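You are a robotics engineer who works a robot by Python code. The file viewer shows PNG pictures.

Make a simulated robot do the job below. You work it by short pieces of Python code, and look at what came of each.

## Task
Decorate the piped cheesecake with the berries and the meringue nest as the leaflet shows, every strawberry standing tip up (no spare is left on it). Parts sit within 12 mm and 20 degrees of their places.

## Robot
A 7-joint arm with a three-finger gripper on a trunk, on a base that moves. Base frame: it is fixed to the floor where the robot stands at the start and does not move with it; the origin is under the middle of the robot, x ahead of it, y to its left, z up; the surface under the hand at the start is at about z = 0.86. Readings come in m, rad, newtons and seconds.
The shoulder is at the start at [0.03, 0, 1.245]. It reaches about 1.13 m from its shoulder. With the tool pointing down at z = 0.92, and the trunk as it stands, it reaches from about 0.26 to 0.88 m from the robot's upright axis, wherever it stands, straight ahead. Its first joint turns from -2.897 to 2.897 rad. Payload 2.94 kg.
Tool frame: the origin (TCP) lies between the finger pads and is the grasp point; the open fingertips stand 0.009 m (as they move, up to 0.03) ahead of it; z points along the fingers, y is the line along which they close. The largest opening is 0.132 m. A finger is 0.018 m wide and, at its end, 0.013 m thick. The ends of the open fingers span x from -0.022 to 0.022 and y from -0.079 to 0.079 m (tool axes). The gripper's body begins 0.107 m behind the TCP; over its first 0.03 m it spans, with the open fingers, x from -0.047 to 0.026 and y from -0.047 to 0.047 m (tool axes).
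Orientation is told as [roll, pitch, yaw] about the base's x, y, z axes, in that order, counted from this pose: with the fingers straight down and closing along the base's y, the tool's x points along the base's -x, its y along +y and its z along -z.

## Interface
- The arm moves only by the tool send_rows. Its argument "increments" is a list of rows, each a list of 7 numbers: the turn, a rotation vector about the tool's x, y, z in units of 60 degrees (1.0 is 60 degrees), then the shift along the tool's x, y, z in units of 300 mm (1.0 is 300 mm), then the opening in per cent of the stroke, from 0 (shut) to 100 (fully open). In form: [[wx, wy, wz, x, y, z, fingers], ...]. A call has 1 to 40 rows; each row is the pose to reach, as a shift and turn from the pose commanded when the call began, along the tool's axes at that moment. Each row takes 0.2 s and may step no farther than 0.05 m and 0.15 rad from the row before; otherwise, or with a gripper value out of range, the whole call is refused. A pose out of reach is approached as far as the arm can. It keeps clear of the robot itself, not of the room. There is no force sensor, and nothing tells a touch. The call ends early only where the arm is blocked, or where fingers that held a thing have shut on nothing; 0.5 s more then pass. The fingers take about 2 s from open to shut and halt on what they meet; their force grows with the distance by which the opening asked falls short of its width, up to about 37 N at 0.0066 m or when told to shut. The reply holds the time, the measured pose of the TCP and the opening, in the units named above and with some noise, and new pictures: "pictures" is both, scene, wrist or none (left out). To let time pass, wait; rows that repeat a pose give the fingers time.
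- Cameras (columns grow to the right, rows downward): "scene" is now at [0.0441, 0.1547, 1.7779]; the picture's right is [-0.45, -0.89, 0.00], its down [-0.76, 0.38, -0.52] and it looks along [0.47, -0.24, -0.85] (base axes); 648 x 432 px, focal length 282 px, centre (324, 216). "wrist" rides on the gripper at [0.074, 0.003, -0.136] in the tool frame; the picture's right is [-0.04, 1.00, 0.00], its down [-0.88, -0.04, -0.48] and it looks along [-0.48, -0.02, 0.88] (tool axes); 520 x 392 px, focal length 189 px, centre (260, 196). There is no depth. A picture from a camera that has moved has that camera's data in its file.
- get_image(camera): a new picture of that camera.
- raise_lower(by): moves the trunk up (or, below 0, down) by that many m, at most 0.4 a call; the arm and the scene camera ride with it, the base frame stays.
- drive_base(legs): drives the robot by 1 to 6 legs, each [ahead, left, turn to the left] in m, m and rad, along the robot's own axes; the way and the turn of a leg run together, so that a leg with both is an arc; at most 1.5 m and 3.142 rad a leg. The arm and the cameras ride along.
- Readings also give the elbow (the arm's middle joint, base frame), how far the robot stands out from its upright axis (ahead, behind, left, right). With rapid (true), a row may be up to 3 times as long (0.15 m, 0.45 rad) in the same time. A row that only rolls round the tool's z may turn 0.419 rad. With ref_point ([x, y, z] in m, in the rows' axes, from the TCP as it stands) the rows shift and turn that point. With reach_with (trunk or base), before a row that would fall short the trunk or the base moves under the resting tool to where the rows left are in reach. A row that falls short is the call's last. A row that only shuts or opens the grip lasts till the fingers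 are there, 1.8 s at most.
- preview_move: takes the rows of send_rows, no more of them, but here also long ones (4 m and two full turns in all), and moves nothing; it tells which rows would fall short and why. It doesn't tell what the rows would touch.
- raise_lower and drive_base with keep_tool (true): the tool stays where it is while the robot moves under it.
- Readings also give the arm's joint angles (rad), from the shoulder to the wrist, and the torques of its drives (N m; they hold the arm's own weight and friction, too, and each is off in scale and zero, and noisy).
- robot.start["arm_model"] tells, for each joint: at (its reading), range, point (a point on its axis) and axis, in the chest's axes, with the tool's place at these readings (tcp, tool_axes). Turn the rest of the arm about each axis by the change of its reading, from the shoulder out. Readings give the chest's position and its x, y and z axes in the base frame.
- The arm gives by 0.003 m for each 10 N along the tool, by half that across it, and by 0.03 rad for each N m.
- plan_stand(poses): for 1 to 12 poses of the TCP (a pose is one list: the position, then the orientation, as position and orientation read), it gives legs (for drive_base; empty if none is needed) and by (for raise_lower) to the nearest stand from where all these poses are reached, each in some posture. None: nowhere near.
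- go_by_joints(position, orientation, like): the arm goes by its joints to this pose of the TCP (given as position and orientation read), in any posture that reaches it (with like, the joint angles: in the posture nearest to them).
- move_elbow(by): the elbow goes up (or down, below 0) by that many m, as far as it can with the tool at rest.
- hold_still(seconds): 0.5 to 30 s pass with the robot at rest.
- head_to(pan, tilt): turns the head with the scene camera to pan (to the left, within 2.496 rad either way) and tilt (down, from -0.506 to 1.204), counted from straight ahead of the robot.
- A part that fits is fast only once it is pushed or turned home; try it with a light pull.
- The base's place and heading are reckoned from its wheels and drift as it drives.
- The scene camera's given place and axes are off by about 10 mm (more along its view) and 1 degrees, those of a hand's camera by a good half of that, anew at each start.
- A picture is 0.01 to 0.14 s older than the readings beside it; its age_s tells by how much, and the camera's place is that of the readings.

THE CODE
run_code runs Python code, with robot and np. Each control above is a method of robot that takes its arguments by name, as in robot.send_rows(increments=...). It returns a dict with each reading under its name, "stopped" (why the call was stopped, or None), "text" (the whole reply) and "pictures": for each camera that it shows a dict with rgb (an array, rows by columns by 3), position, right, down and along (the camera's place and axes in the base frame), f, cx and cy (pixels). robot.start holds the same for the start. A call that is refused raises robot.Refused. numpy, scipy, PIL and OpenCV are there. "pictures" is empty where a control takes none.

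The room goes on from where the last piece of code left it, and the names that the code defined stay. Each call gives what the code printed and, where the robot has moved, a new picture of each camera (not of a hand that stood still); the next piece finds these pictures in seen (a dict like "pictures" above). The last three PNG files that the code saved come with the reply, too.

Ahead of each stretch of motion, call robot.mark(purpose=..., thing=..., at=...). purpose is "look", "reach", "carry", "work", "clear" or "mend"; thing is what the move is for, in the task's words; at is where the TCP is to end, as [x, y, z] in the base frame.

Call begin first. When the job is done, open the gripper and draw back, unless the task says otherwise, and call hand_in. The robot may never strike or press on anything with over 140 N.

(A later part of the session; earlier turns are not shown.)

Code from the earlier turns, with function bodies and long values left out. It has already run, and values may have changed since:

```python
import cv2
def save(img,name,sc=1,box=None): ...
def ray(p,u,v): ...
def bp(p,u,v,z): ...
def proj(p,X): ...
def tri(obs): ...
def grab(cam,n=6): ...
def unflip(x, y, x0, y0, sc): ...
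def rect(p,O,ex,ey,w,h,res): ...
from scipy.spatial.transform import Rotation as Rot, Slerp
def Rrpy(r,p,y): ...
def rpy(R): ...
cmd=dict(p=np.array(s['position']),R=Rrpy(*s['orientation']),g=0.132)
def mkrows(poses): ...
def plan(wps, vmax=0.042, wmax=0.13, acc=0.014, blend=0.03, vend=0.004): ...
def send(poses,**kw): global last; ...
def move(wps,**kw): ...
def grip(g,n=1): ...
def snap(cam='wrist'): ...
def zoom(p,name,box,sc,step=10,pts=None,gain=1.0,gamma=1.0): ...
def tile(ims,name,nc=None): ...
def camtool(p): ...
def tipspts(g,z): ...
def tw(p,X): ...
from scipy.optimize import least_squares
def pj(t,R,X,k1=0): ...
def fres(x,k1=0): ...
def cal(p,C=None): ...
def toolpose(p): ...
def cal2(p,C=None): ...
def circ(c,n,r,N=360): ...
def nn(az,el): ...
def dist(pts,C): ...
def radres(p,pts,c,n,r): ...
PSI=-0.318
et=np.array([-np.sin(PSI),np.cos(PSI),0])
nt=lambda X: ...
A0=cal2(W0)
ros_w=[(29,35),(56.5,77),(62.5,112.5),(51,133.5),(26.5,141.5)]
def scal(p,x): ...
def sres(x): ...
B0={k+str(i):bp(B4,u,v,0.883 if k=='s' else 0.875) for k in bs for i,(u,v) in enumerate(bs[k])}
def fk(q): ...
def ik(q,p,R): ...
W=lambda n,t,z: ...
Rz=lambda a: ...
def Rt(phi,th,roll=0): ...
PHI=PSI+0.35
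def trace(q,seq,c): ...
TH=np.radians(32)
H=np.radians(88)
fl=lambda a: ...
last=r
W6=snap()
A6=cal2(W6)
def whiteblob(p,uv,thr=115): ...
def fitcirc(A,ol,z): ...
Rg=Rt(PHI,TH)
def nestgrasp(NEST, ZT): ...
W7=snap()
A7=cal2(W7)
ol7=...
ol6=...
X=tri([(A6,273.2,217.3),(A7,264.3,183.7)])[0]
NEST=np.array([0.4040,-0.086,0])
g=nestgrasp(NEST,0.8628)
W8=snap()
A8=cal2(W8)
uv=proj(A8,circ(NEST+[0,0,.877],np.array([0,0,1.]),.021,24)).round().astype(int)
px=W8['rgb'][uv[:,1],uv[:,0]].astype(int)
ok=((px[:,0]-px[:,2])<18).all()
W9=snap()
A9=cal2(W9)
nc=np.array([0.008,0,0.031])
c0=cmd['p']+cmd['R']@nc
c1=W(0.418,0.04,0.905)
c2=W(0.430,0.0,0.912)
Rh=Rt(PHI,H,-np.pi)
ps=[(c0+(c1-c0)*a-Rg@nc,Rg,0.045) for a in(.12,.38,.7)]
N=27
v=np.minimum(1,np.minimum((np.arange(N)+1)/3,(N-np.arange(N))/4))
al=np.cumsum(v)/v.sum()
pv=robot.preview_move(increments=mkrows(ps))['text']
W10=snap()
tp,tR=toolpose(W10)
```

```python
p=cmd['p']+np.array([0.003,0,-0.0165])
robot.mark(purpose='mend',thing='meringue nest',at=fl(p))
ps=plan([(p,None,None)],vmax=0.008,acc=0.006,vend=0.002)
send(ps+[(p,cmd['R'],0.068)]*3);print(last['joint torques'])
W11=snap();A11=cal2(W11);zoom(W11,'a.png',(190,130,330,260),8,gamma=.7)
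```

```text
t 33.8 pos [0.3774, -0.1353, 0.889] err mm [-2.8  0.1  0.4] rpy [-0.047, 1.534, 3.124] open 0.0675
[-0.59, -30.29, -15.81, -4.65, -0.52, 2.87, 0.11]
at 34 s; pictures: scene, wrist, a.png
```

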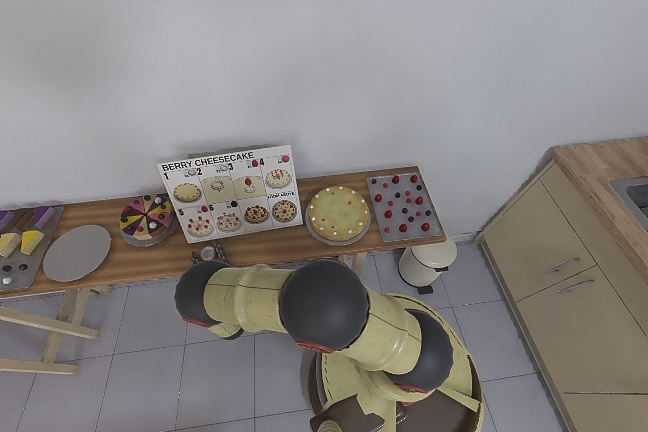

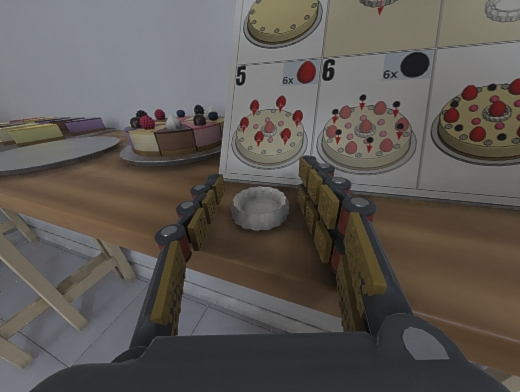

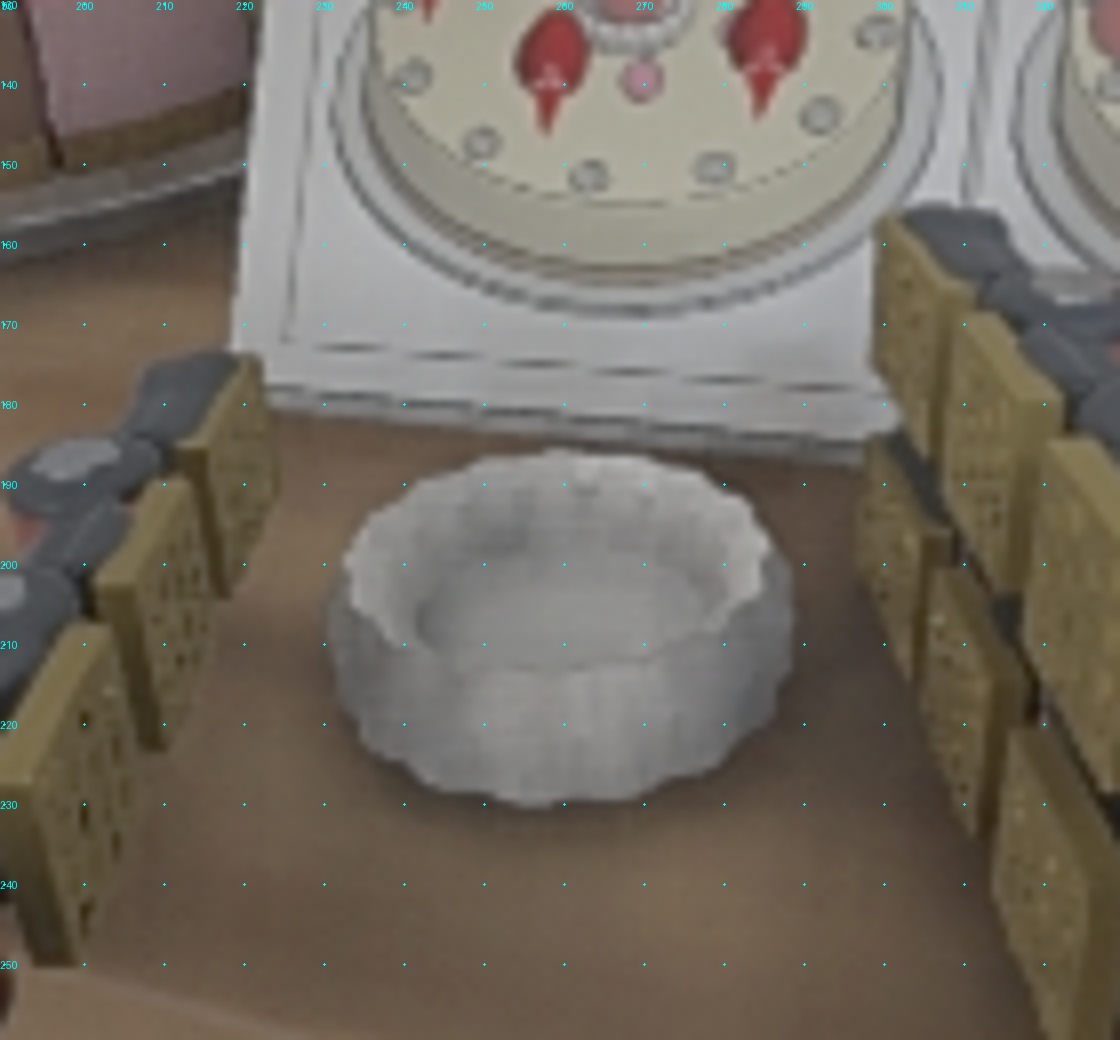

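```python
ol=np.array([(234,219),(238,224.5),(245,228.5),(256,230),(268,229.3),(278,226),(286,219.5)])
print(fitcirc(A11,ol,.863));c=bp(A11,259.5,206.5,.870);print(c,nt(c))
NEST=np.array([c[0],c[1],0]);tipc=np.array([0,0,.028])
c0=cmd['p']+cmd['R']@tipc;c1=c0+np.array([-.01,0,.035]);c2=NEST+[0,0,.897]
robot.mark(purpose='reach',thing='meringue nest',at=fl(NEST+[0,0,.896]))
ps=[(c0+(c1-c0)*a-Rh@tipc,Rh,0.075) for a in(.2,.6)]
N=29
v=np.minimum(1,np.minimum((np.arange(N)+1)/3,(N-np.arange(N))/4));al=np.cumsum(v)/v.sum()
for a in al:
    R=Rt(PHI-.1*a,H*(1-a),-np.pi*(1-a));c=c1+(c2-c1)*a+np.array([0,0,.022*np.sin(np.pi*a)]);ps.append((c-R@tipc,R,0.075))
pv=robot.preview_move(increments=mkrows(ps))['text'];print(pv)
if 'every row' in pv:
    r=send(ps);print(r['joint angles'],r['joint torques'])
W12=snap();A12=cal2(W12);tp,tR=toolpose(W12);print(tp-cmd['p'],Rot.from_matrix(tR@cmd['R'].T).as_rotvec())
zoom(W12,'a.png',(190,120,330,230),8,gamma=.7,pts=proj(A12,circ(NEST+[0,0,.871],np.array([0,0,1.]),.025,24)))
```

```text
(array([ 0.3917, -0.133 ,  0.0243]), np.float64(0.0002449273515281686))
[ 0.3908 -0.1326  0.87  ] [ 0.4127 -0.0038  0.87  ]
would fall short: row 29, 30, 31 (row 29: joint 5 at its end (1 is at the shoulder); short by 0.001 m and 2.618 rad; another posture of the arm reaches the last pose; with reach_with the robot looks for a place from which the rows are in reach)
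[-0.0014  0.001  -0.0003] [ 0.0008  0.0004 -0.0018]
at 34 s; pictures: scene, wrist, a.png
```

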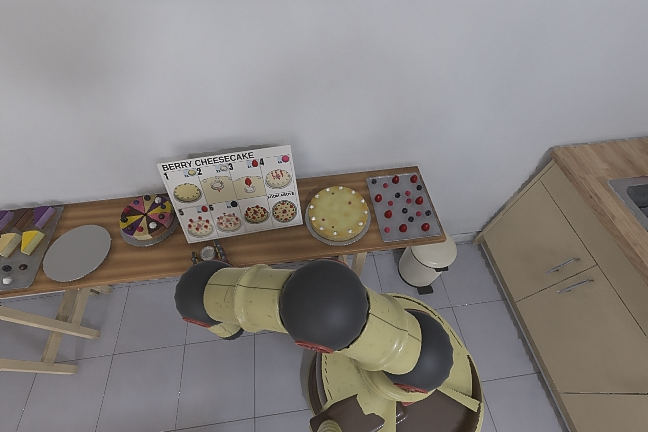

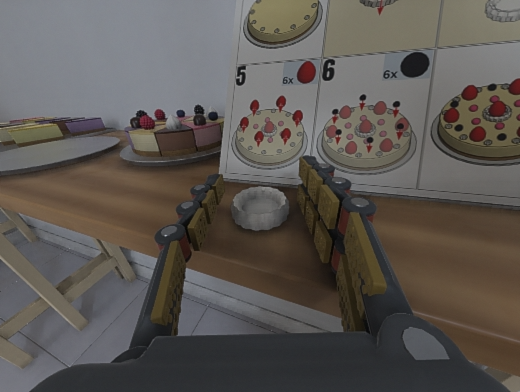

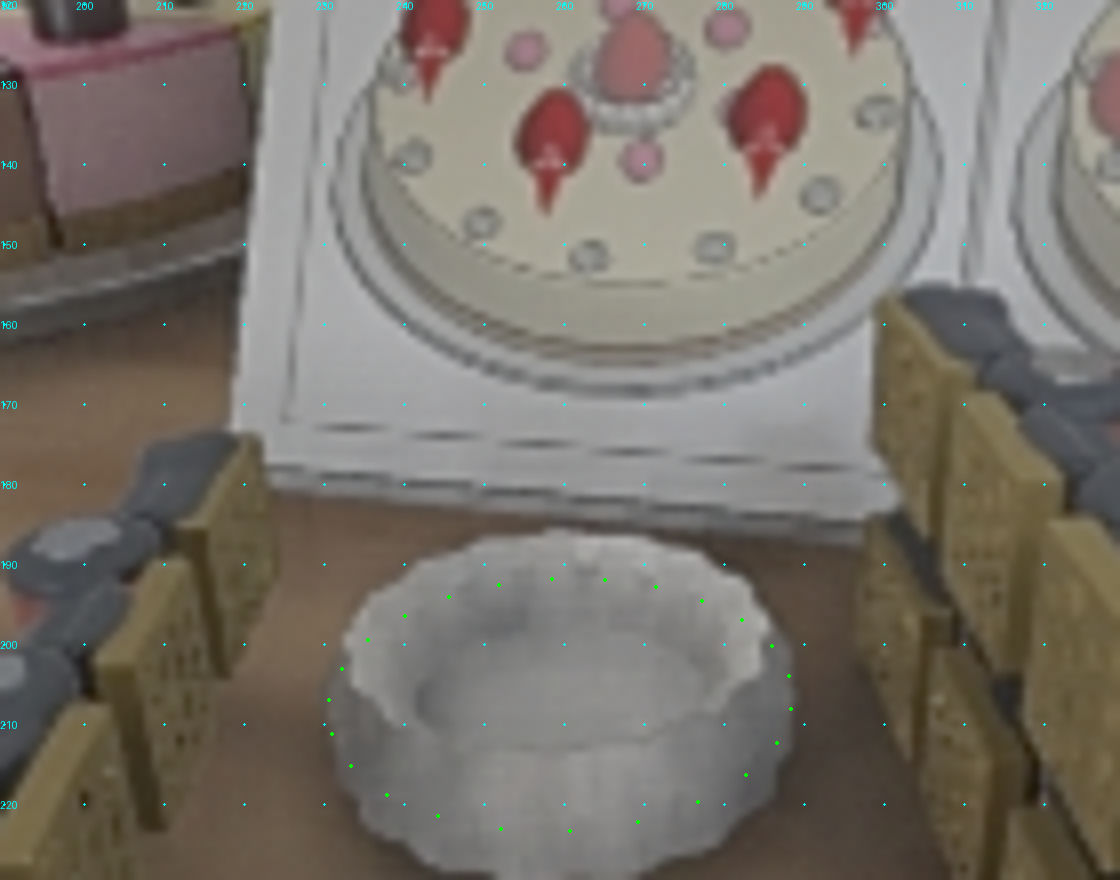

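```python
def back(dphi,yend,lift=.022,dt=0,N=29):
    ps=[(c0+(c1-c0)*a-Rh@tipc,Rh,0.075) for a in(.2,.6)]
    v=np.minimum(1,np.minimum((np.arange(N)+1)/3,(N-np.arange(N))/4));al=np.cumsum(v)/v.sum()
    for a in al:
        ph=PHI+dphi*min(1,a*1.5)
        R=Rt(ph,H*(1-a),-np.pi*(1-a)+a*(PHI+dphi-yend));c=c1+(c2-c1)*a+(np.array([0,0,lift])+dt*et)*np.sin(np.pi*a);ps.append((c-R@tipc,R,0.075))
    return ps
def maxstep(ps):
    Q=[(cmd['p'],cmd['R'],0)]+ps
    return max(Rot.from_matrix(a[1].T@b[1]).magnitude() for a,b in zip(Q,Q[1:]))
for dphi,yend,lift,dt in[(0,PHI,.022,0),(0,-.07,.022,0),(-.3,-.07,.022,0),(-.6,-.07,.022,0),(.3,-.07,.022,0),(0,-.07,.06,0),(0,-.07,.022,.05),(-.3,-.07,.06,.05),(0,.3,.022,0)]:
    ps=back(dphi,yend,lift,dt);print(dphi,yend,lift,dt,round(maxstep(ps),3),rpy(ps[-1][1]),robot.preview_move(increments=mkrows(ps))['text'][:130])
```

```text
0 0.03199999999999997 0.022 0 0.132 [0.    0.    0.032] every row is in reach
0 -0.07 0.022 0 0.135 [ 0.    0.   -0.07] would fall short: row 29, 30, 31 (row 29: joint 5 at its end (1 is at the shoulder); short by 0.001 m and 2.618 rad; another postu
-0.3 -0.07 0.022 0 0.138 [ 0.    0.   -0.07] would fall short: row 29, 30, 31 (row 29: joint 5 at its end (1 is at the shoulder); short by 0.002 m and 2.618 rad; another postu
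-0.6 -0.07 0.022 0 0.142 [ 0.    0.   -0.07] would fall short: row 29, 30, 31 (row 29: joint 5 at its end (1 is at the shoulder); short by 0.001 m and 2.601 rad; another postu
0.3 -0.07 0.022 0 0.146 [ 0.    0.   -0.07] would fall short: row 29, 30, 31 (row 29: joint 5 at its end (1 is at the shoulder); short by 0.001 m and 2.601 rad; another postu
0 -0.07 0.06 0 0.135 [ 0.    0.   -0.07] would fall short: row 29, 30, 31 (row 29: joint 5 at its end (1 is at the shoulder); short by 0.003 m and 2.618 rad; another postu
0 -0.07 0.022 0.05 0.135 [ 0.    0.   -0.07] would fall short: row 29, 30, 31 (row 29: joint 5 at its end (1 is at the shoulder); short by 0.002 m and 2.601 rad; another postu
-0.3 -0.07 0.06 0.05 0.138 [ 0.    0.   -0.07] would fall short: row 29, 30, 31 (row 29: joint 5 at its end (1 is at the shoulder); short by 0.003 m and 2.601 rad; another postu
0 0.3 0.022 0 0.123 [0.  0.  0.3] every row is in reach
at 34 s; pictures: scene, wrist
```

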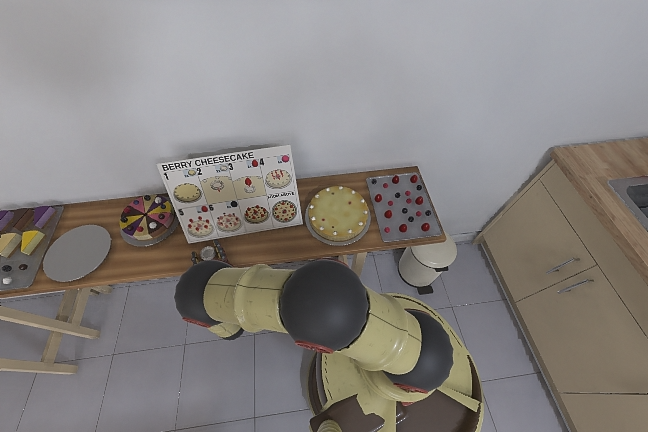

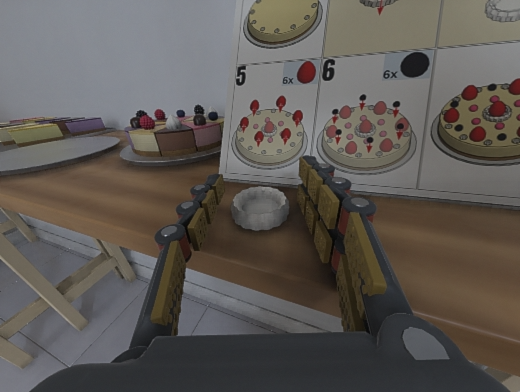

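```python
ps=back(-.1,0.08)
rows=np.array(mkrows(ps));print(np.abs(np.diff(rows[:,:3],axis=0)).max())
pv=robot.preview_move(increments=mkrows(ps))['text'];print(pv)
if 'every row' in pv:
    r=send(ps);print(r['joint angles'],r['joint torques'])
W12=snap();A12=cal2(W12);tp,tR=toolpose(W12);print(tp-cmd['p'],Rot.from_matrix(tR@cmd['R'].T).as_rotvec())
zoom(W12,'a.png',(190,120,330,230),8,gamma=.7,pts=proj(A12,circ(NEST+[0,0,.871],np.array([0,0,1.]),.025,24)))
```

```text
0.12289222738713867
every row is in reach
t 40.5 pos [0.3874, -0.1315, 0.9239] err mm [-3.4  1.1 -1.1] rpy [-0.005, -0.001, 0.076] open 0.0744
[-0.574, 0.716, 0.375, 1.34, -0.005, 0.705, 0.492] [-0.12, -37.14, -21.07, -10.36, -0.24, -0.26, 0.12]
[-0.001  -0.0004 -0.0014] [-0.0063  0.0018 -0.003 ]
at 40 s; pictures: scene, wrist, a.png
```

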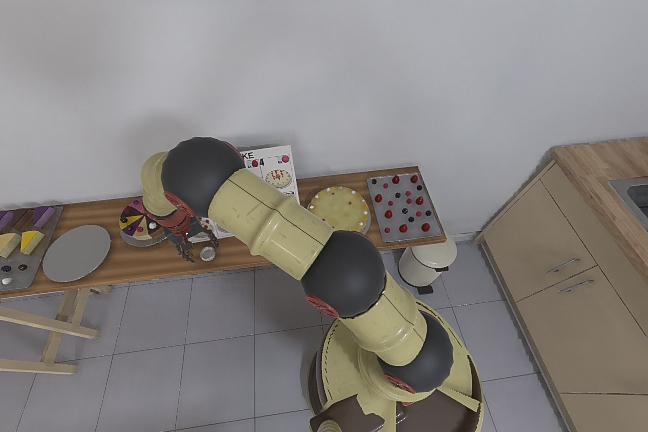

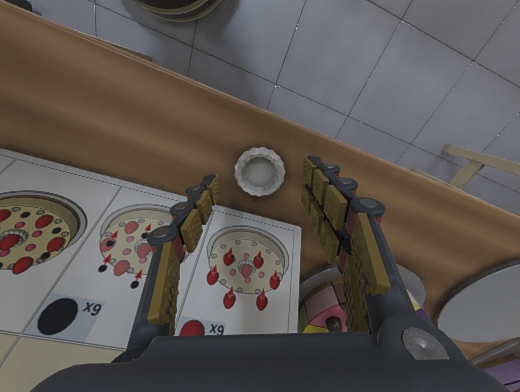

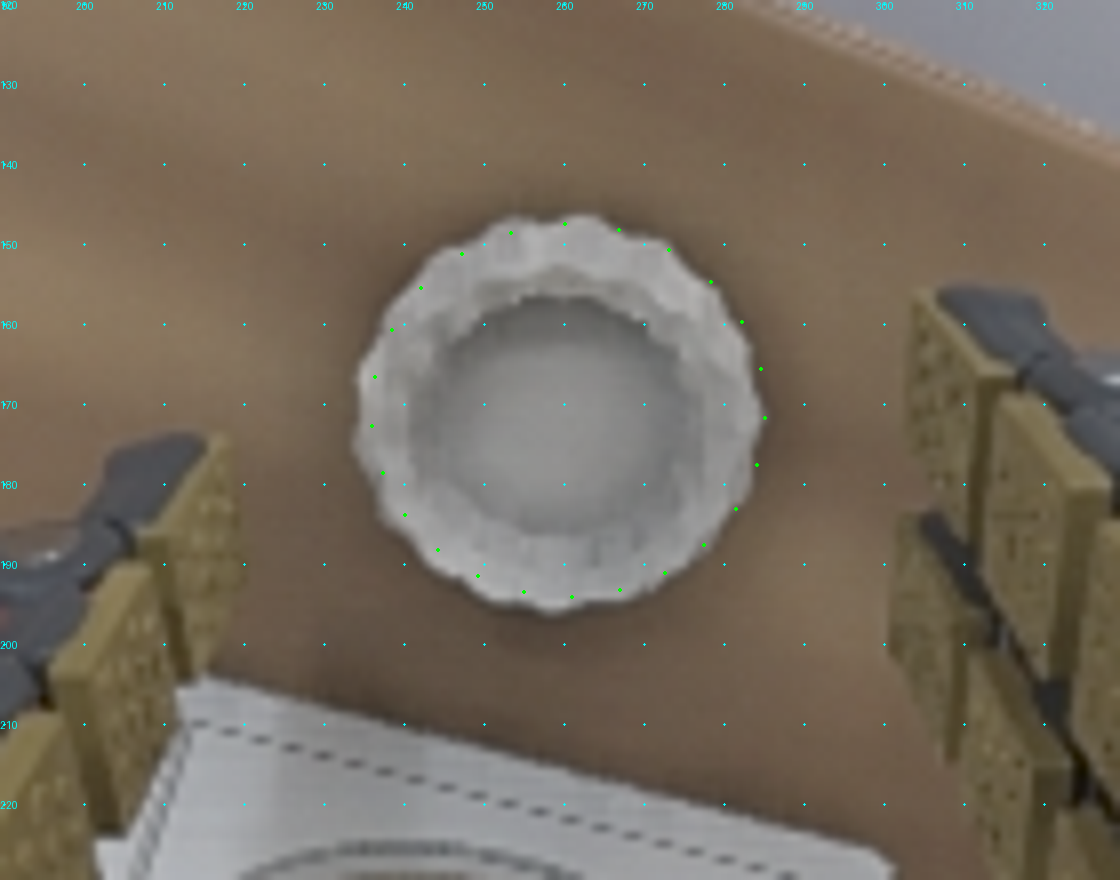

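```python
c=bp(A12,259.2,171.1,.871);NEST=np.array([c[0],c[1],0]);cmd['p']=tp.copy()
robot.mark(purpose='reach',thing='meringue nest',at=fl(NEST+[0,0,.8955]))
move([(NEST+[0,0,.8955],None,0.068)],vmax=0.012,acc=0.007,vend=0.003)
W13=snap();A13=cal2(W13);gz=toolpose(W13)[0];print(gz)
uv=proj(A13,circ(NEST+[0,0,.874],np.array([0,0,1.]),.020,24)).round().astype(int);px=W13['rgb'][uv[:,1],uv[:,0]].astype(int)
ok=((px[:,0]-px[:,2])<18).all();print(ok)
if ok:
    grip(0.044,1);W14=snap()
    if last['opening']>0.0455:
        CK=np.array([0.327,-0.621,0])
        robot.mark(purpose='carry',thing='meringue nest',at=fl(CK+[0,0,.93]))
        move([(NEST+[0,0,.96],None,None),(W(.43,-.36,.995),Rt(-.25,0),None),(CK+[0,0,.985],Rt(-.32,0),None)],blend=.06)
W15=snap();A15=cal2(W15);S15=snap('scene');save(W15['rgb'],'a.png',3)
```

```text
t 41.8 pos [0.389, -0.1331, 0.8964] err mm [-0.7  1.   0.9] rpy [-0.002, -0.001, 0.078] open 0.0674
[ 0.3912 -0.134   0.8962]
True
t 43.3 pos [0.3888, -0.1321, 0.8973] err mm [-0.9  2.   1.8] rpy [-0.003, 0.001, 0.078] open 0.0501
t 47.8 pos [0.3254, -0.6204, 0.9874] err mm [-1.6  0.6  2.4] rpy [0.005, -0.002, -0.32] open 0.0501
at 48 s; pictures: scene, wrist, a.png
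```

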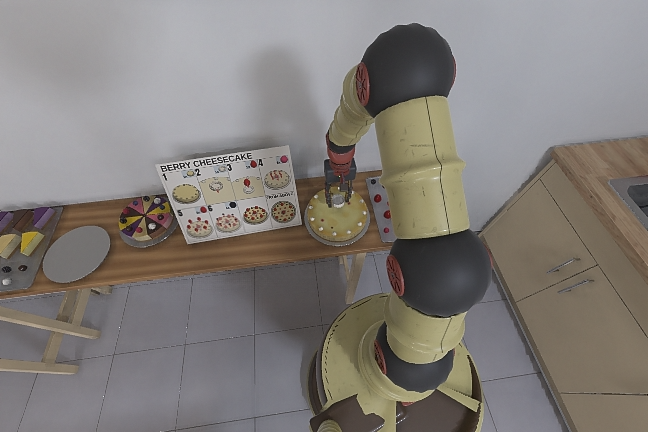

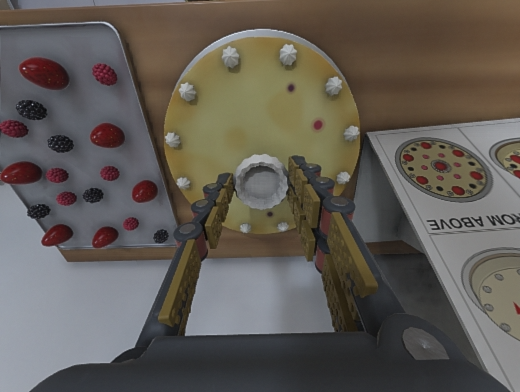

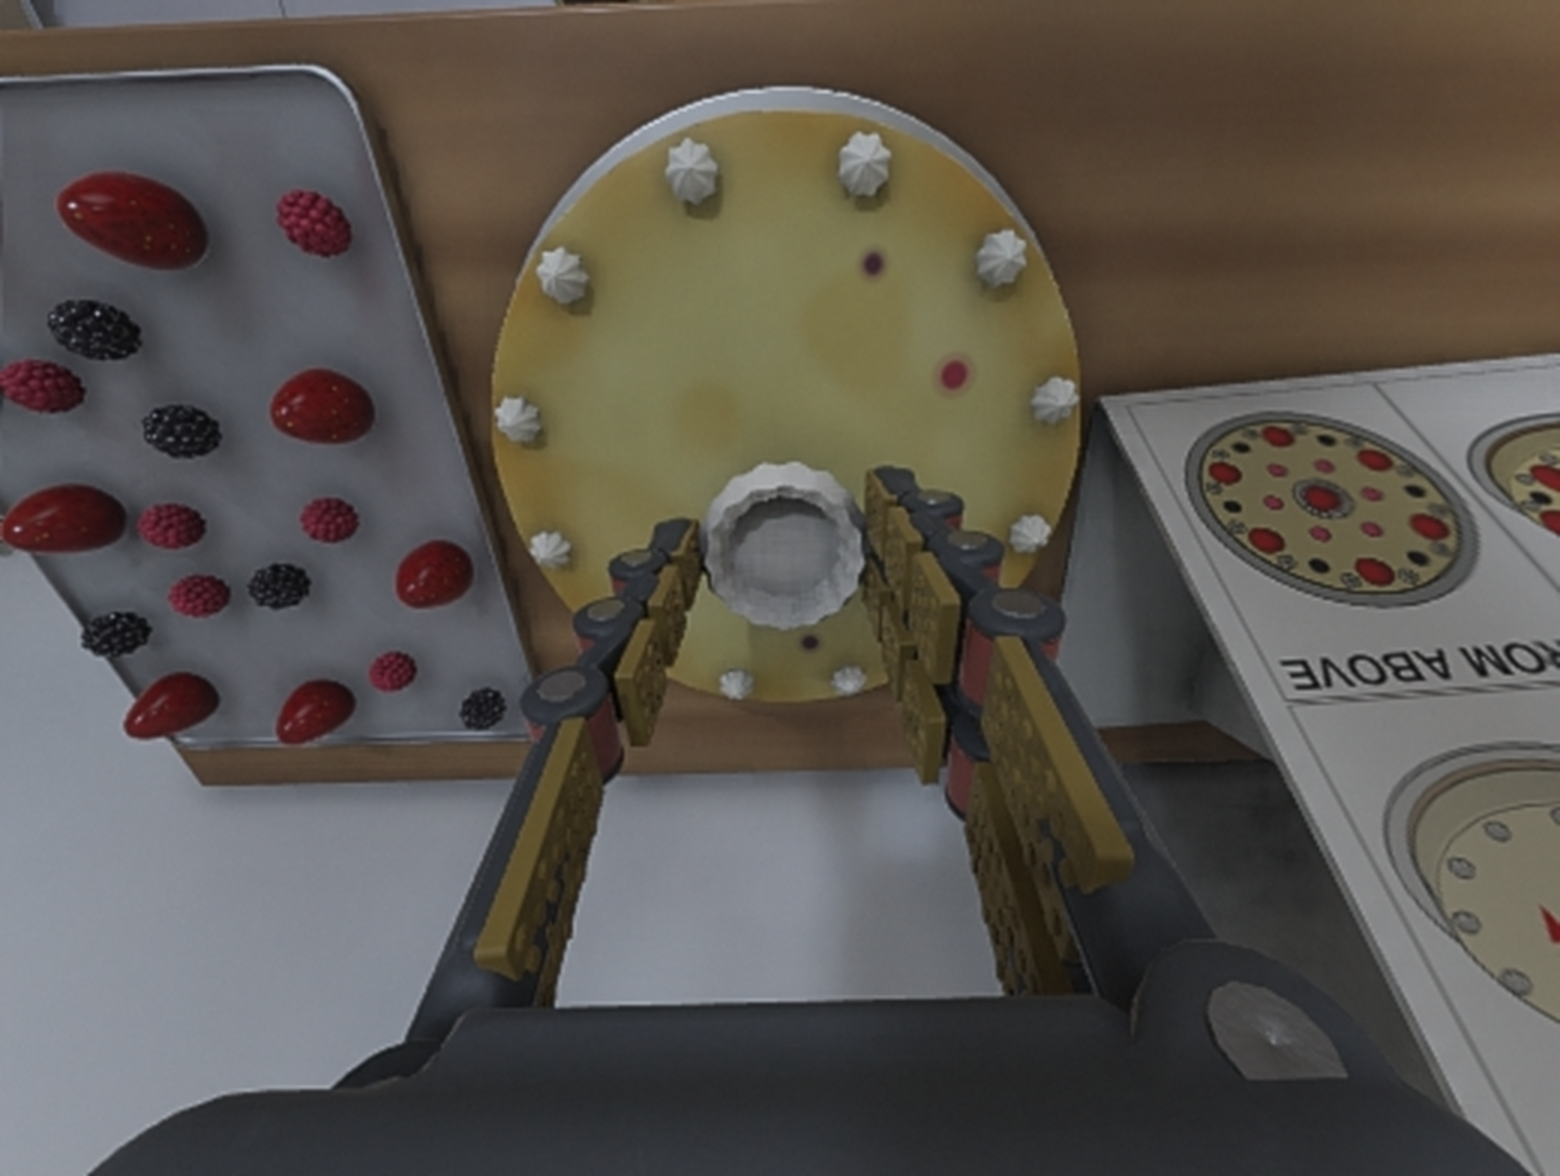

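```python
def cen(p,uv,fn,rad=9):
    a=p['rgb'].astype(float);u,v=uv;Hh,Ww=a.shape[:2];yy,xx=np.mgrid[:Hh,:Ww];w0=fn(a)
    for _ in range(3):
        w=w0*((xx-u)**2+(yy-v)**2<rad**2);u,v=(w*xx).sum()/w.sum(),(w*yy).sum()/w.sum()
    return np.array([u,v])
wh=lambda a:np.clip((a[...,2]/(a[...,1]+1)-.68)/.15,0,1)*(a[...,1]>60)
print('purple',tri([(A0,14.8,127.8),(A15,269.3,213.7)]))
print('pink',tri([(A0,30.8,62.5),(A15,317.7,124.7)]))
print('leafBR',tri([(A0,105.5,91.3),(A15,366,131.7)]),bp(A15,366,131.7,.8665))
r15=[(864,165),(1002,258),(1055,400),(1030,534),None,(849,681),(736,684),None,(550,549),(517,420),(563,275),(692,171)]
r15=[None if a is None else (np.array(a)+.5)/3-.5 for a in r15]
for k,w in zip((1,2,3,5),[ros_w[i] for i in(0,1,2,4)]):print(tri([(A0,*w),(A15,*r15[k])]))
rim=(np.array([(780,110),(900,131),(1000,205),(1060,300),(1081,400),(1070,490),(850,696),(790,703),(720,694),(540,575),(503,490),(492,400),(512,300),(560,217),(660,137)])+.5)/3-.5
for z in(.894,.898,.902):
    print(z,'rim',fitcirc(A15,rim,z),'ros',fitcirc(A15,[a for a in r15 if a is not None],z+.004))
c=fitcirc(A15,[a for a in r15 if a is not None],.902)[0]
print([round((np.degrees(np.arctan2(*(bp(A15,*a,.902)[:2]-c[:2])[::-1])-PSI))%30,1) for a in r15 if a is not None])
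# leaflet top view by homography from the 6 blackberries
bl=(np.array([(1327,440),(1415,491),(1420,559),(1320,567),(1231,506),(1241,447)])+.5)/3-.5
dk=lambda a:np.clip((60-a.max(2))/20,0,1)
bl=np.array([cen(W15,b,dk,4.5) for b in bl])
dst=np.array([[500+350*np.cos(a),500+350*np.sin(a)] for a in np.radians([-60,0,60,120,180,240])])
Hm,_=cv2.findHomography(bl,dst);im=cv2.warpPerspective(W15['rgb'],Hm,(1000,1000),flags=cv2.INTER_CUBIC)
zoom(dict(rgb=im),'a.png',(0,0,1000,1000),1,step=50,gamma=.7)
tp,tR=toolpose(W15);print(tp-cmd['p'],rpy(tR));print('nest in tool',(bp(A15,261,181.3,tp[2]-.025)-tp)@tR)
```

```text
purple (array([ 0.4027, -0.6343,  0.8994]), [array([ 0.2549, -0.4334]), array([-0.0557,  0.6258])])
pink (array([ 0.3127, -0.549 ,  0.903 ]), [array([-0.0831, -0.7903]), array([-0.0545,  1.0375])])
leafBR (array([ 0.3517, -0.4823,  0.8625]), [array([ 0.024, -0.538]), array([-0.0928,  0.7232])]) [ 0.3494 -0.484   0.8665]
(array([ 0.2823, -0.5283,  0.9079]), [array([-0.2676, -0.9876]), array([-0.1027,  1.3206])])
(array([ 0.3326, -0.5177,  0.9064]), [array([-0.0113, -0.5965]), array([-0.0864,  0.8139])])
(array([ 0.3815, -0.534 ,  0.9061]), [array([ 0.1344, -0.5444]), array([-0.0591,  0.7653])])
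(array([ 0.4258, -0.6229,  0.9041]), [array([ 0.1239, -0.1799]), array([-0.0255,  0.2688])])
0.894 rim (array([ 0.3276, -0.6172,  0.1143]), np.float64(0.0005400739931041039)) ros (array([ 0.3274, -0.6169,  0.1029]), np.float64(0.0002894717192289747))
0.898 rim (array([ 0.3265, -0.6169,  0.1122]), np.float64(0.0005302539824087582)) ros (array([ 0.3263, -0.6166,  0.101 ]), np.float64(0.00028409717708060856))
0.902 rim (array([ 0.3253, -0.6166,  0.1102]), np.float64(0.0005204359561114074)) ros (array([ 0.3252, -0.6163,  0.0991]), np.float64(0.0002787245722275343))
[np.float64(14.8), np.float64(14.4), np.float64(14.3), np.float64(14.3), np.float64(14.6), np.float64(14.4), np.float64(14.7), np.float64(15.3), np.float64(15.2), np.float64(15.2)]
[0.0013 0.0001 0.0011] [ 0.0036  0.0009 -0.3182]
nest in tool [0.0006 0.0007 0.025 ]
at 48 s; pictures: a.png
```

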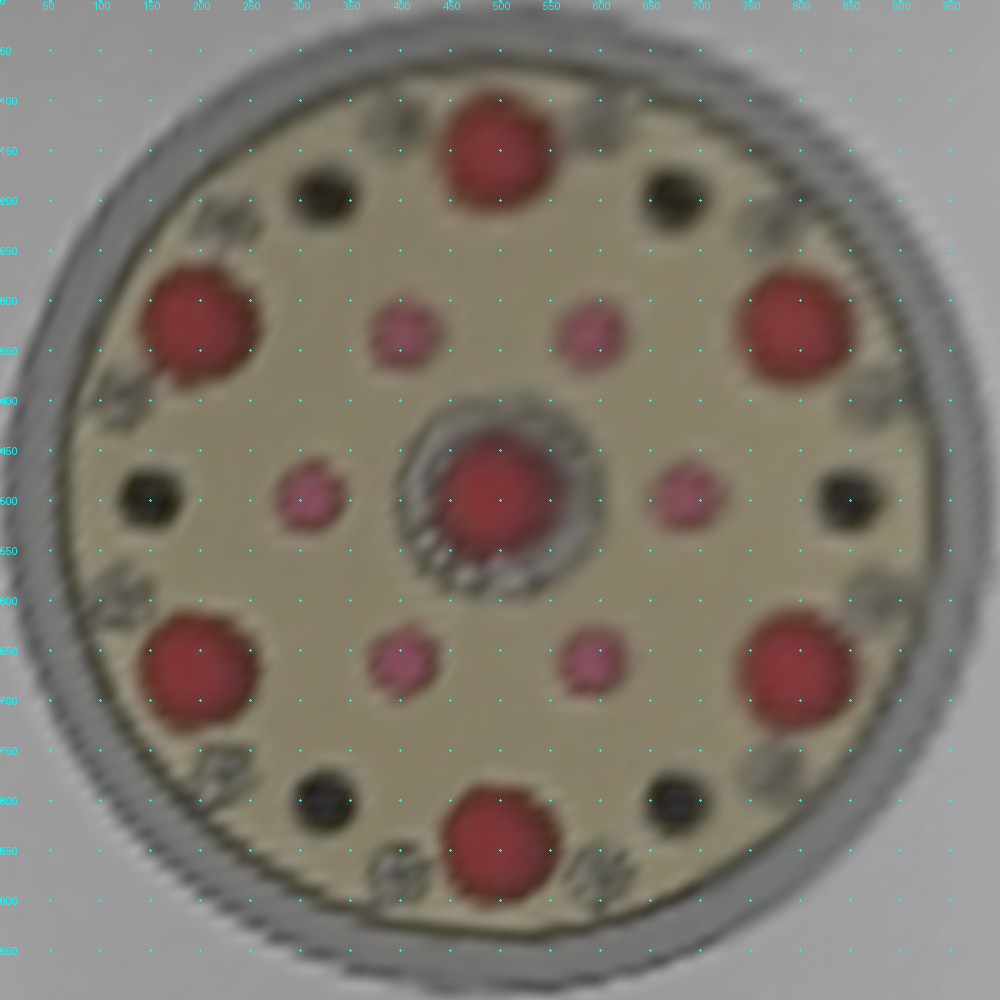

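```python
CK=np.array([0.3252,-0.6164,0]);cmd['p']=cmd['p']+0.7*(tp-cmd['p'])
p=CK+[0,0,.9352]-cmd['R']@np.array([.0006,.0007,0])
robot.mark(purpose='carry',thing='meringue nest',at=fl(p))
move([(p,None,None)],vmax=0.016,acc=0.008,vend=0.002);print(last['joint torques'])
W16=snap();A16=cal2(W16);print(toolpose(W16)[0]-p)
robot.mark(purpose='clear',thing='meringue nest',at=fl(p+[0,0,.04]))
grip(0.062,1);print(last['joint torques'])
W17=snap();A17=cal2(W17);save(W17['rgb'],'a.png',3)
tile([zoom(q,None,(205,135,315,225),7,gamma=.7) for q in(W16,W17)],'b.png')
# nest section from the side view
fw=np.array([np.cos(PHI),np.sin(PHI),0])
for nm,v,r_ in(('crest front',213.3,-.0218),('crest back',186,.0218),('floor back',199.5,.016),('base front',230,-.025)):
    o,d=ray(A11,259.5,v);k=((NEST+r_*fw-o)@fw)/(d@fw);print(nm,(o+k*d)[2])
```

```text
t 49.2 pos [0.3242, -0.6168, 0.9428] err mm [-1.3  0.5  7.6] rpy [-0.002, -0.006, -0.322] open 0.0501
[-3.04, -19.15, -13.5, -5.44, 0.39, -0.6, 0.02]
[-0.0014 -0.0012  0.007 ]
t 50.4 pos [0.3224, -0.6164, 0.9362] err mm [-3.1  0.9  1. ] rpy [0.002, 0.006, -0.319] open 0.0619
[-0.5, -26.63, -18.09, -7.9, -0.06, 0.1, 0.16]
crest front 0.8788407026163072
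crest back 0.8796001014622915
floor back 0.8682789101342073
base front 0.8656331502251728
at 50 s; pictures: scene, wrist, a.png, b.png
```

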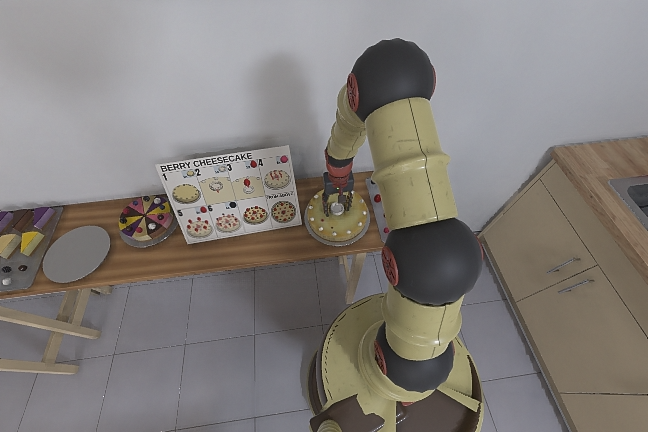

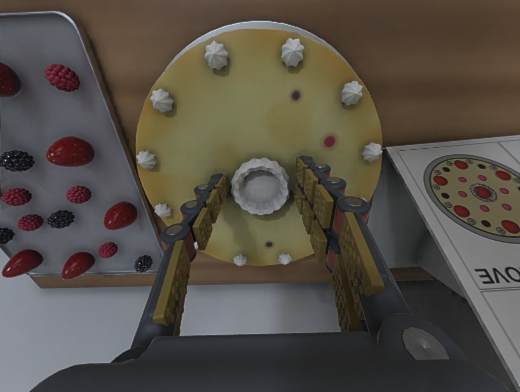

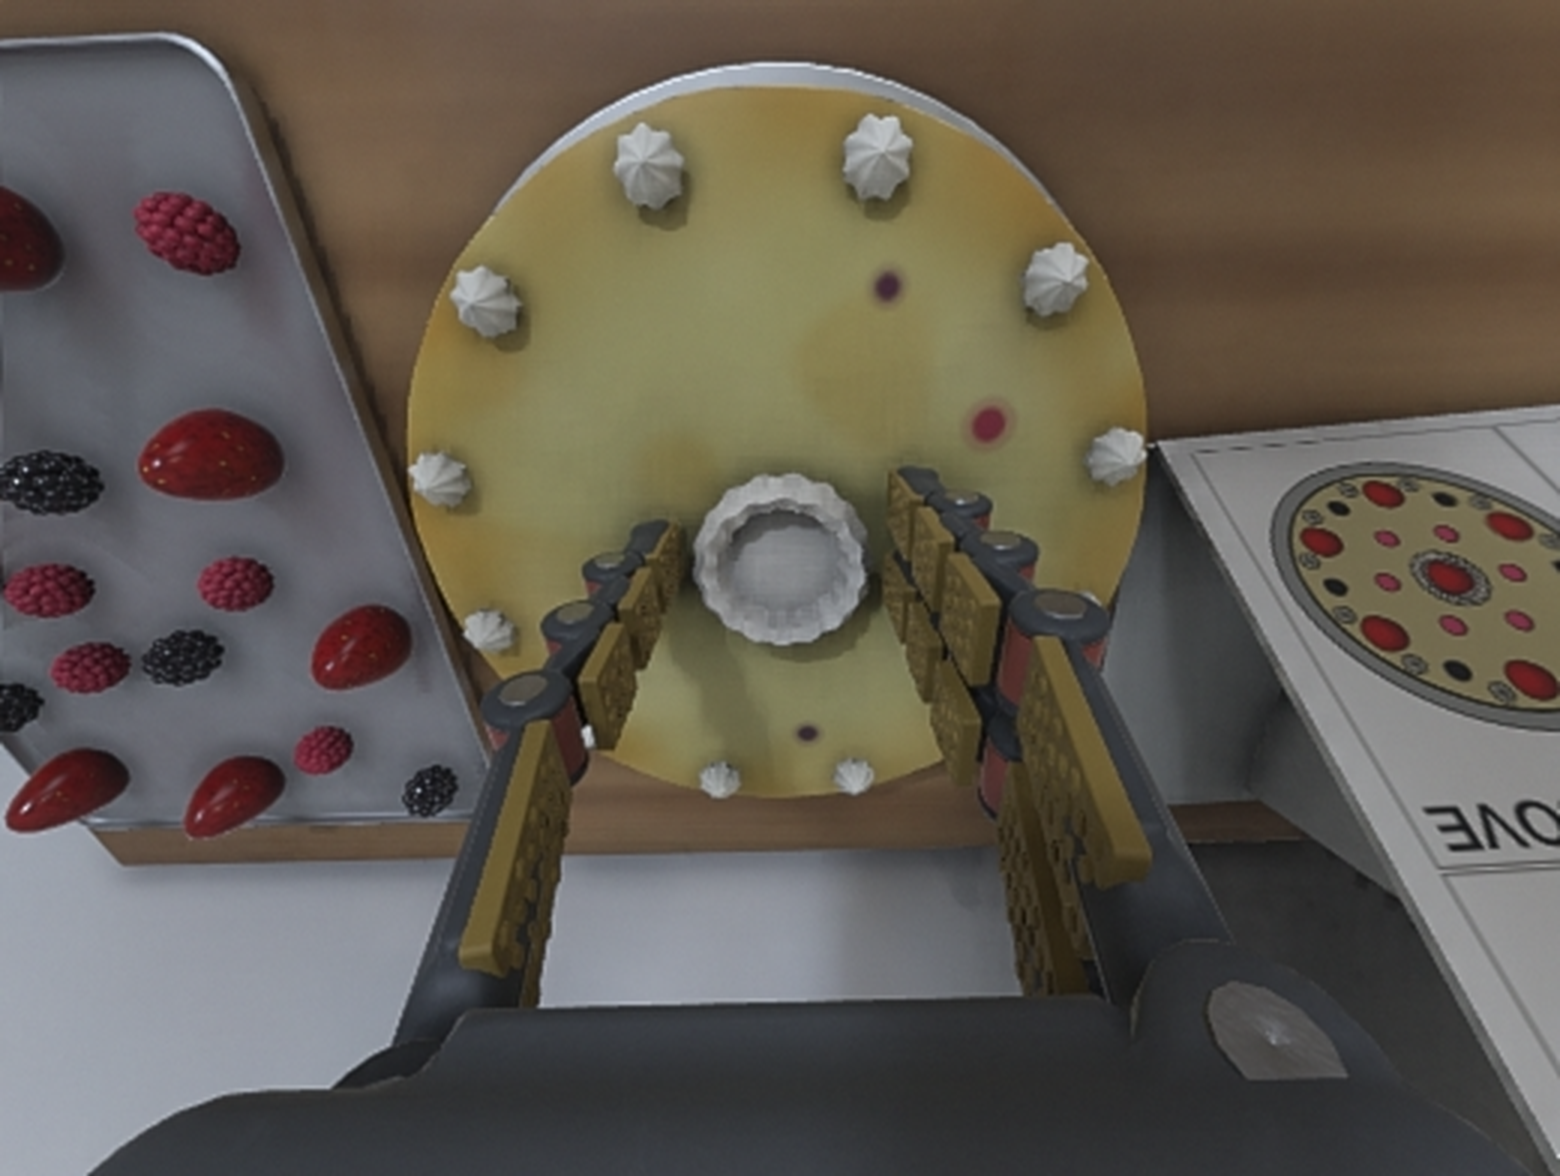

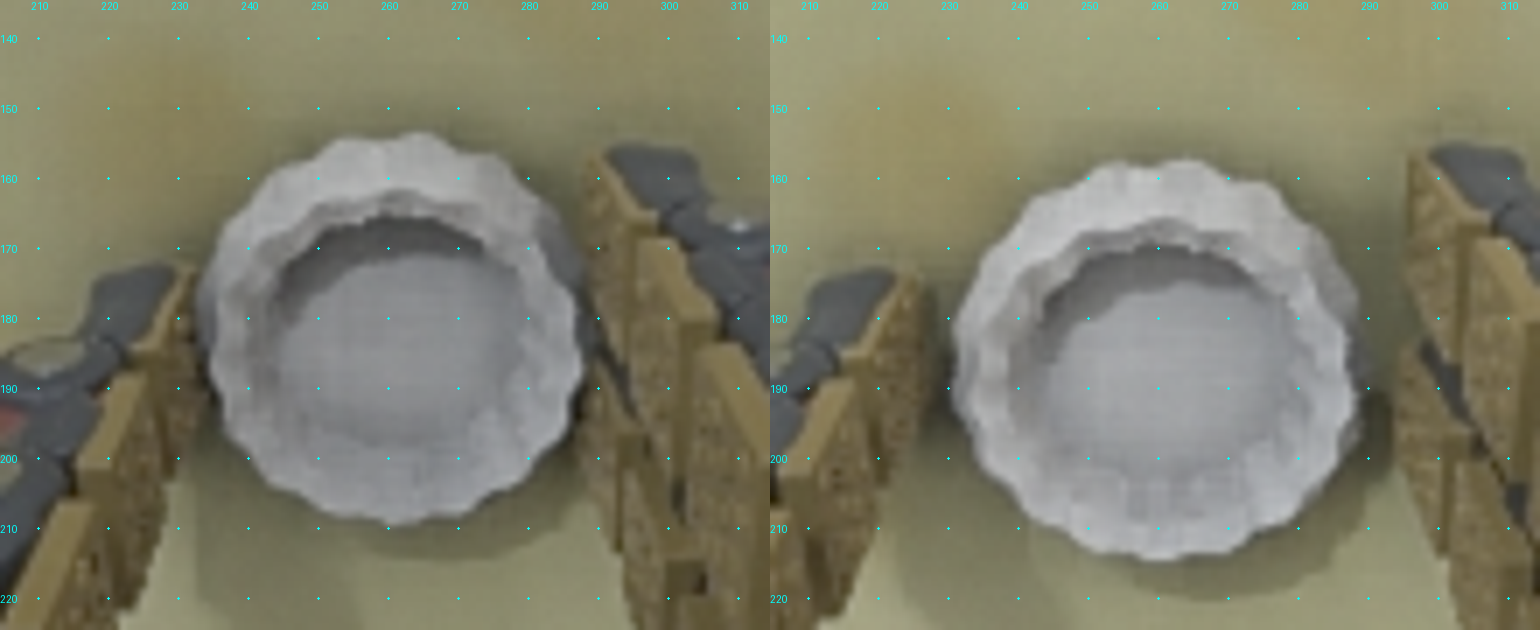

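```python
for q in(W15,W16,W17):print(toolpose(q)[0],q['r']['position'],rpy(toolpose(q)[1]),q['r']['orientation'],q['r']['chest position'],fk(np.array(q['r']['joint angles']))[0]@np.array(q['r']['chest axes'])+q['r']['chest position'],q['r']['joint torques'])
px3=lambda a:(np.array(a,float)+.5)/3-.5
st=lambda a:np.clip((.85-a[...,1]/(a[...,0]+1))/.1,0,1)
for a,b in[((873,263),(887,286)),((954,375),(988,424)),((809,642),(807,733))]:
    a=cen(W15,px3(a),st,6);b=cen(W17,px3(b),st,7);X,e=tri([(A15,*a),(A17,*b)]);c=cen(W16,proj(A16,X),st,7);print(X,e,tri([(A15,*a),(A16,*c)])[0])
print('leafBR',tri([(A15,366,131.7),(A17,*px3((1150,444)))]))
print('table corner',tri([(A15,*px3((203,785))),(A17,*px3((123,865)))]))
b15=dict(s0=(316,712),s1=(172,706),s2=(435,574),s3=(64,519),s4=(323,406),s5=(133,220),r0=(393,671),r1=(200,595),r2=(330,520),r3=(172,526),r4=(42,386),r5=(314,223),b0=(483,708),b1=(117,634),b2=(280,585),b3=(182,431),b5=(95,330))
b17=dict(s0=(235,796),s1=(68,790),s2=(361,647),s4=(211,454),r0=(324,750),r1=(91,667),r2=(236,584),r3=(50,591),r5=(188,234),b0=(430,791),b2=(183,657),b3=(50,483))
for k in b17:X,e=tri([(A15,*px3(b15[k])),(A17,*px3(b17[k]))]);print(k,nt(X),e,nt(B0[k]))
print('nest',bp(A17,260,186,.915),bp(A16,260,181.5,.915))
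```

```text
[ 0.3283 -0.6209  0.9861] [0.3254, -0.6204, 0.9874] [ 0.0036  0.0009 -0.3182] [0.005, -0.002, -0.32] [-0.2042, -0.4907, 1.2473] [ 0.3246 -0.62    0.9888] [-0.51, -26.21, -18.63, -9.77, -0.12, -0.28, 0.13]
[ 0.3241 -0.6184  0.9422] [0.3242, -0.6168, 0.9428] [-0.     -0.0059 -0.319 ] [-0.002, -0.006, -0.322] [-0.2074, -0.49, 1.2483] [ 0.3199 -0.6162  0.9458] [-3.04, -19.15, -13.5, -5.44, 0.39, -0.6, 0.02]
[ 0.3238 -0.6172  0.9347] [0.3224, -0.6164, 0.9362] [ 0.0006  0.0071 -0.3178] [0.002, 0.006, -0.319] [-0.2047, -0.4901, 1.2481] [ 0.3195 -0.6152  0.9393] [-0.5, -26.63, -18.09, -7.9, -0.06, 0.1, 0.16]
[ 0.2693 -0.5656  0.8916] [array([-0.9175,  0.8669]), array([ 1.1898, -1.086 ])] [ 0.2691 -0.566   0.8944]
[ 0.3129 -0.5488  0.8981] [array([-0.9385,  0.7474]), array([ 1.2209, -0.8948])] [ 0.3126 -0.549   0.8993]
[ 0.3995 -0.6341  0.9032] [array([-0.6816, -0.0304]), array([0.8234, 0.0459])] [ 0.397  -0.6336  0.907 ]
leafBR (array([ 0.3567, -0.4774,  0.8482]), [array([-1.3959,  1.3114]), array([ 1.7649, -1.4899])])
table corner (array([ 0.3974, -1.0319,  0.8521]), [array([0.1722, 0.0842]), array([-0.2055, -0.0861])])
s0 [ 0.6265 -0.7365  0.8767] [array([-0.1111, -0.0655]), array([0.1363, 0.0695])] [ 0.627  -0.7339  0.883 ]
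s1 [ 0.6197 -0.8097  0.8763] [array([0.0838, 0.0506]), array([-0.1049, -0.0534])] [ 0.6193 -0.8088  0.883 ]
s2 [ 0.5454 -0.6434  0.8844] [array([-0.1818, -0.1436]), array([0.2305, 0.1608])] [ 0.5488 -0.6436  0.883 ]
s4 [ 0.4718 -0.6627  0.8854] [array([0.0521, 0.0698]), array([-0.073 , -0.0828])] [ 0.4723 -0.6643  0.883 ]
r0 [ 0.606  -0.6914  0.8714] [array([-0.0586, -0.0359]), array([0.0716, 0.0385])] [ 0.6082 -0.6918  0.875 ]
r1 [ 0.5581 -0.7679  0.8712] [array([0.0757, 0.0594]), array([-0.0975, -0.0651])] [ 0.5596 -0.7694  0.875 ]
r2 [ 0.5215 -0.6871  0.8755] [array([0.0452, 0.043 ]), array([-0.059 , -0.0486])] [ 0.5233 -0.6897  0.875 ]
r3 [ 0.5225 -0.7607  0.8728] [array([0.2291, 0.2061]), array([-0.3044, -0.2311])] [ 0.5238 -0.7634  0.875 ]
r5 [ 0.4124 -0.646   0.8786] [array([0.3489, 0.825 ]), array([-0.5483, -1.0371])] [ 0.4109 -0.6475  0.875 ]
b0 [ 0.6296 -0.6497  0.8747] [array([-0.1421, -0.0703]), array([0.1701, 0.0752])] [ 0.6361 -0.6517  0.875 ]
b2 [ 0.5529 -0.7242  0.8745] [array([0.0629, 0.0505]), array([-0.0807, -0.0557])] [ 0.5564 -0.7276  0.875 ]
b3 [ 0.4812 -0.7324  0.8748] [array([0.3195, 0.3585]), array([-0.4429, -0.4162])] [ 0.4829 -0.7354  0.875 ]
nest [ 0.325  -0.6179  0.915 ] [ 0.3247 -0.6188  0.915 ]
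at 50 s; pictures: none, as the robot has not moved
```

```python
def rosP(CK,R,z,a0=np.radians(14.7)):return np.array([CK+[R*np.cos(PSI+a0+k*np.pi/6),R*np.sin(PSI+a0+k*np.pi/6),z] for k in range(12)])
def rimpts(Wp,A,z=.902,R=.11,CK=CK):
    a=Wp['rgb'].astype(np.float32);y=(a[...,1]-a[...,2])/(a[...,1]+10)+ (a[...,1]/255);out=[]
    for t in np.radians(np.arange(0,360,6)):
        rr=np.linspace(R-.008,R+.008,33);uv=proj(A,CK+np.c_[rr*np.cos(t),rr*np.sin(t),0*rr+z]).astype(np.float32)
        pr=cv2.remap(a[...,1]-a[...,2],uv[None,:,0].copy(),uv[None,:,1].copy(),cv2.INTER_LINEAR)[0]
        hi,lo=np.median(pr[:8]),np.median(pr[-8:])
        if hi>38 and lo<27 and pr[:8].std()<5:
            k=np.where(pr>(hi+lo)/2)[0].max()
            if k<32:f=(pr[k]-(hi+lo)/2)/(pr[k]-pr[k+1]);out.append(uv[k]*(1-f)+uv[k+1]*f)
    return np.array(out)
OBS={}
for nm,Wp,A in(('15',W15,A15),('16',W16,A16),('17',W17,A17)):
    uv=proj(A,rosP(CK,.099,.906));o={}
    for k in range(12):
        u,v=uv[k].round().astype(int)
        if Wp['rgb'][v-1:v+2,u-1:u+2,2].mean()>100:o[k]=cen(Wp,uv[k],wh,1.3*.0085*189/((rosP(CK,.099,.906)[k]-A['position'])@A['along']))
    OBS[nm]=o;rp=rimpts(Wp,A)
    print(nm,list(o),len(rp))
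    for z in(.902,.906):print('  ',z,fitcirc(A,rp,z),fitcirc(A,list(o.values()),z+.004))
    def res(x):
        q=dict(A);M=Rot.from_rotvec(x[3:6]).as_matrix();q.update(position=A['position']+x[:3],right=M@A['right'],down=M@A['down'],along=M@A['along'])
        return np.r_[(proj(q,rosP(CK,x[6],x[7])[list(o)])-list(o.values())).ravel(),radres(q,rp,CK+[0,0,.902],np.array([0,0,1.]),.11),(x[6]-.099)/.001,(x[7]-.906)/.001]
    f=least_squares(res,[0]*6+[.099,.906],loss='soft_l1',f_scale=.4,x_scale=.01);print('  ',f.x,np.std(f.fun))
tile([zoom(q,None,(205,135,315,225),6,gamma=.7) for q in(W13,W14,W15,W16)],'a.png',2)
zoom(W17,'b.png',(120,10,400,280),4,step=0,pts=np.r_[rp,list(o.values())])
```

```text
15 [0, 2, 3, 4, 5, 6, 7, 8, 9, 11] 22
   0.902 (array([ 0.3253, -0.6166,  0.1101]), np.float64(0.0005198556826926447)) (array([ 0.3251, -0.6167,  0.0992]), np.float64(0.00022589178886475435))
   0.906 (array([ 0.3242, -0.6162,  0.108 ]), np.float64(0.0005099023964908337)) (array([ 0.324 , -0.6164,  0.0973]), np.float64(0.000221567743534007))
   [-0.0017  0.0034 -0.0008 -0.0124 -0.0076 -0.0016  0.0993  0.906 ] 0.3316680662214654
16 [0, 2, 3, 4, 5, 6, 7, 8, 9, 11] 23
   0.902 (array([ 0.3257, -0.6189,  0.1103]), np.float64(0.00043209257024754826)) (array([ 0.3254, -0.619 ,  0.0993]), np.float64(0.0006112441994650713))
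   0.906 (array([ 0.3242, -0.6183,  0.1076]), np.float64(0.00042144789841801693)) (array([ 0.3239, -0.6184,  0.0969]), np.float64(0.0005962949014289816))
   [-0.0018  0.0048 -0.0011 -0.0101 -0.0083 -0.002   0.0993  0.9058] 0.3488127408917552
17 [0, 3, 4, 5, 6, 7, 8, 9, 11] 33
   0.902 (array([ 0.325 , -0.6184,  0.1093]), np.float64(0.0014051931858203755)) (array([ 0.3259, -0.6189,  0.0991]), np.float64(0.0003386393651207862))
   0.906 (array([ 0.3234, -0.6178,  0.1066]), np.float64(0.0013705926048107014)) (array([ 0.3242, -0.6183,  0.0966]), np.float64(0.00032980980784586017))
   [-0.0024  0.0052 -0.0005 -0.0127 -0.0111 -0.0021  0.0993  0.9059] 1.0547144067508711
at 50 s; pictures: a.png, b.png
```

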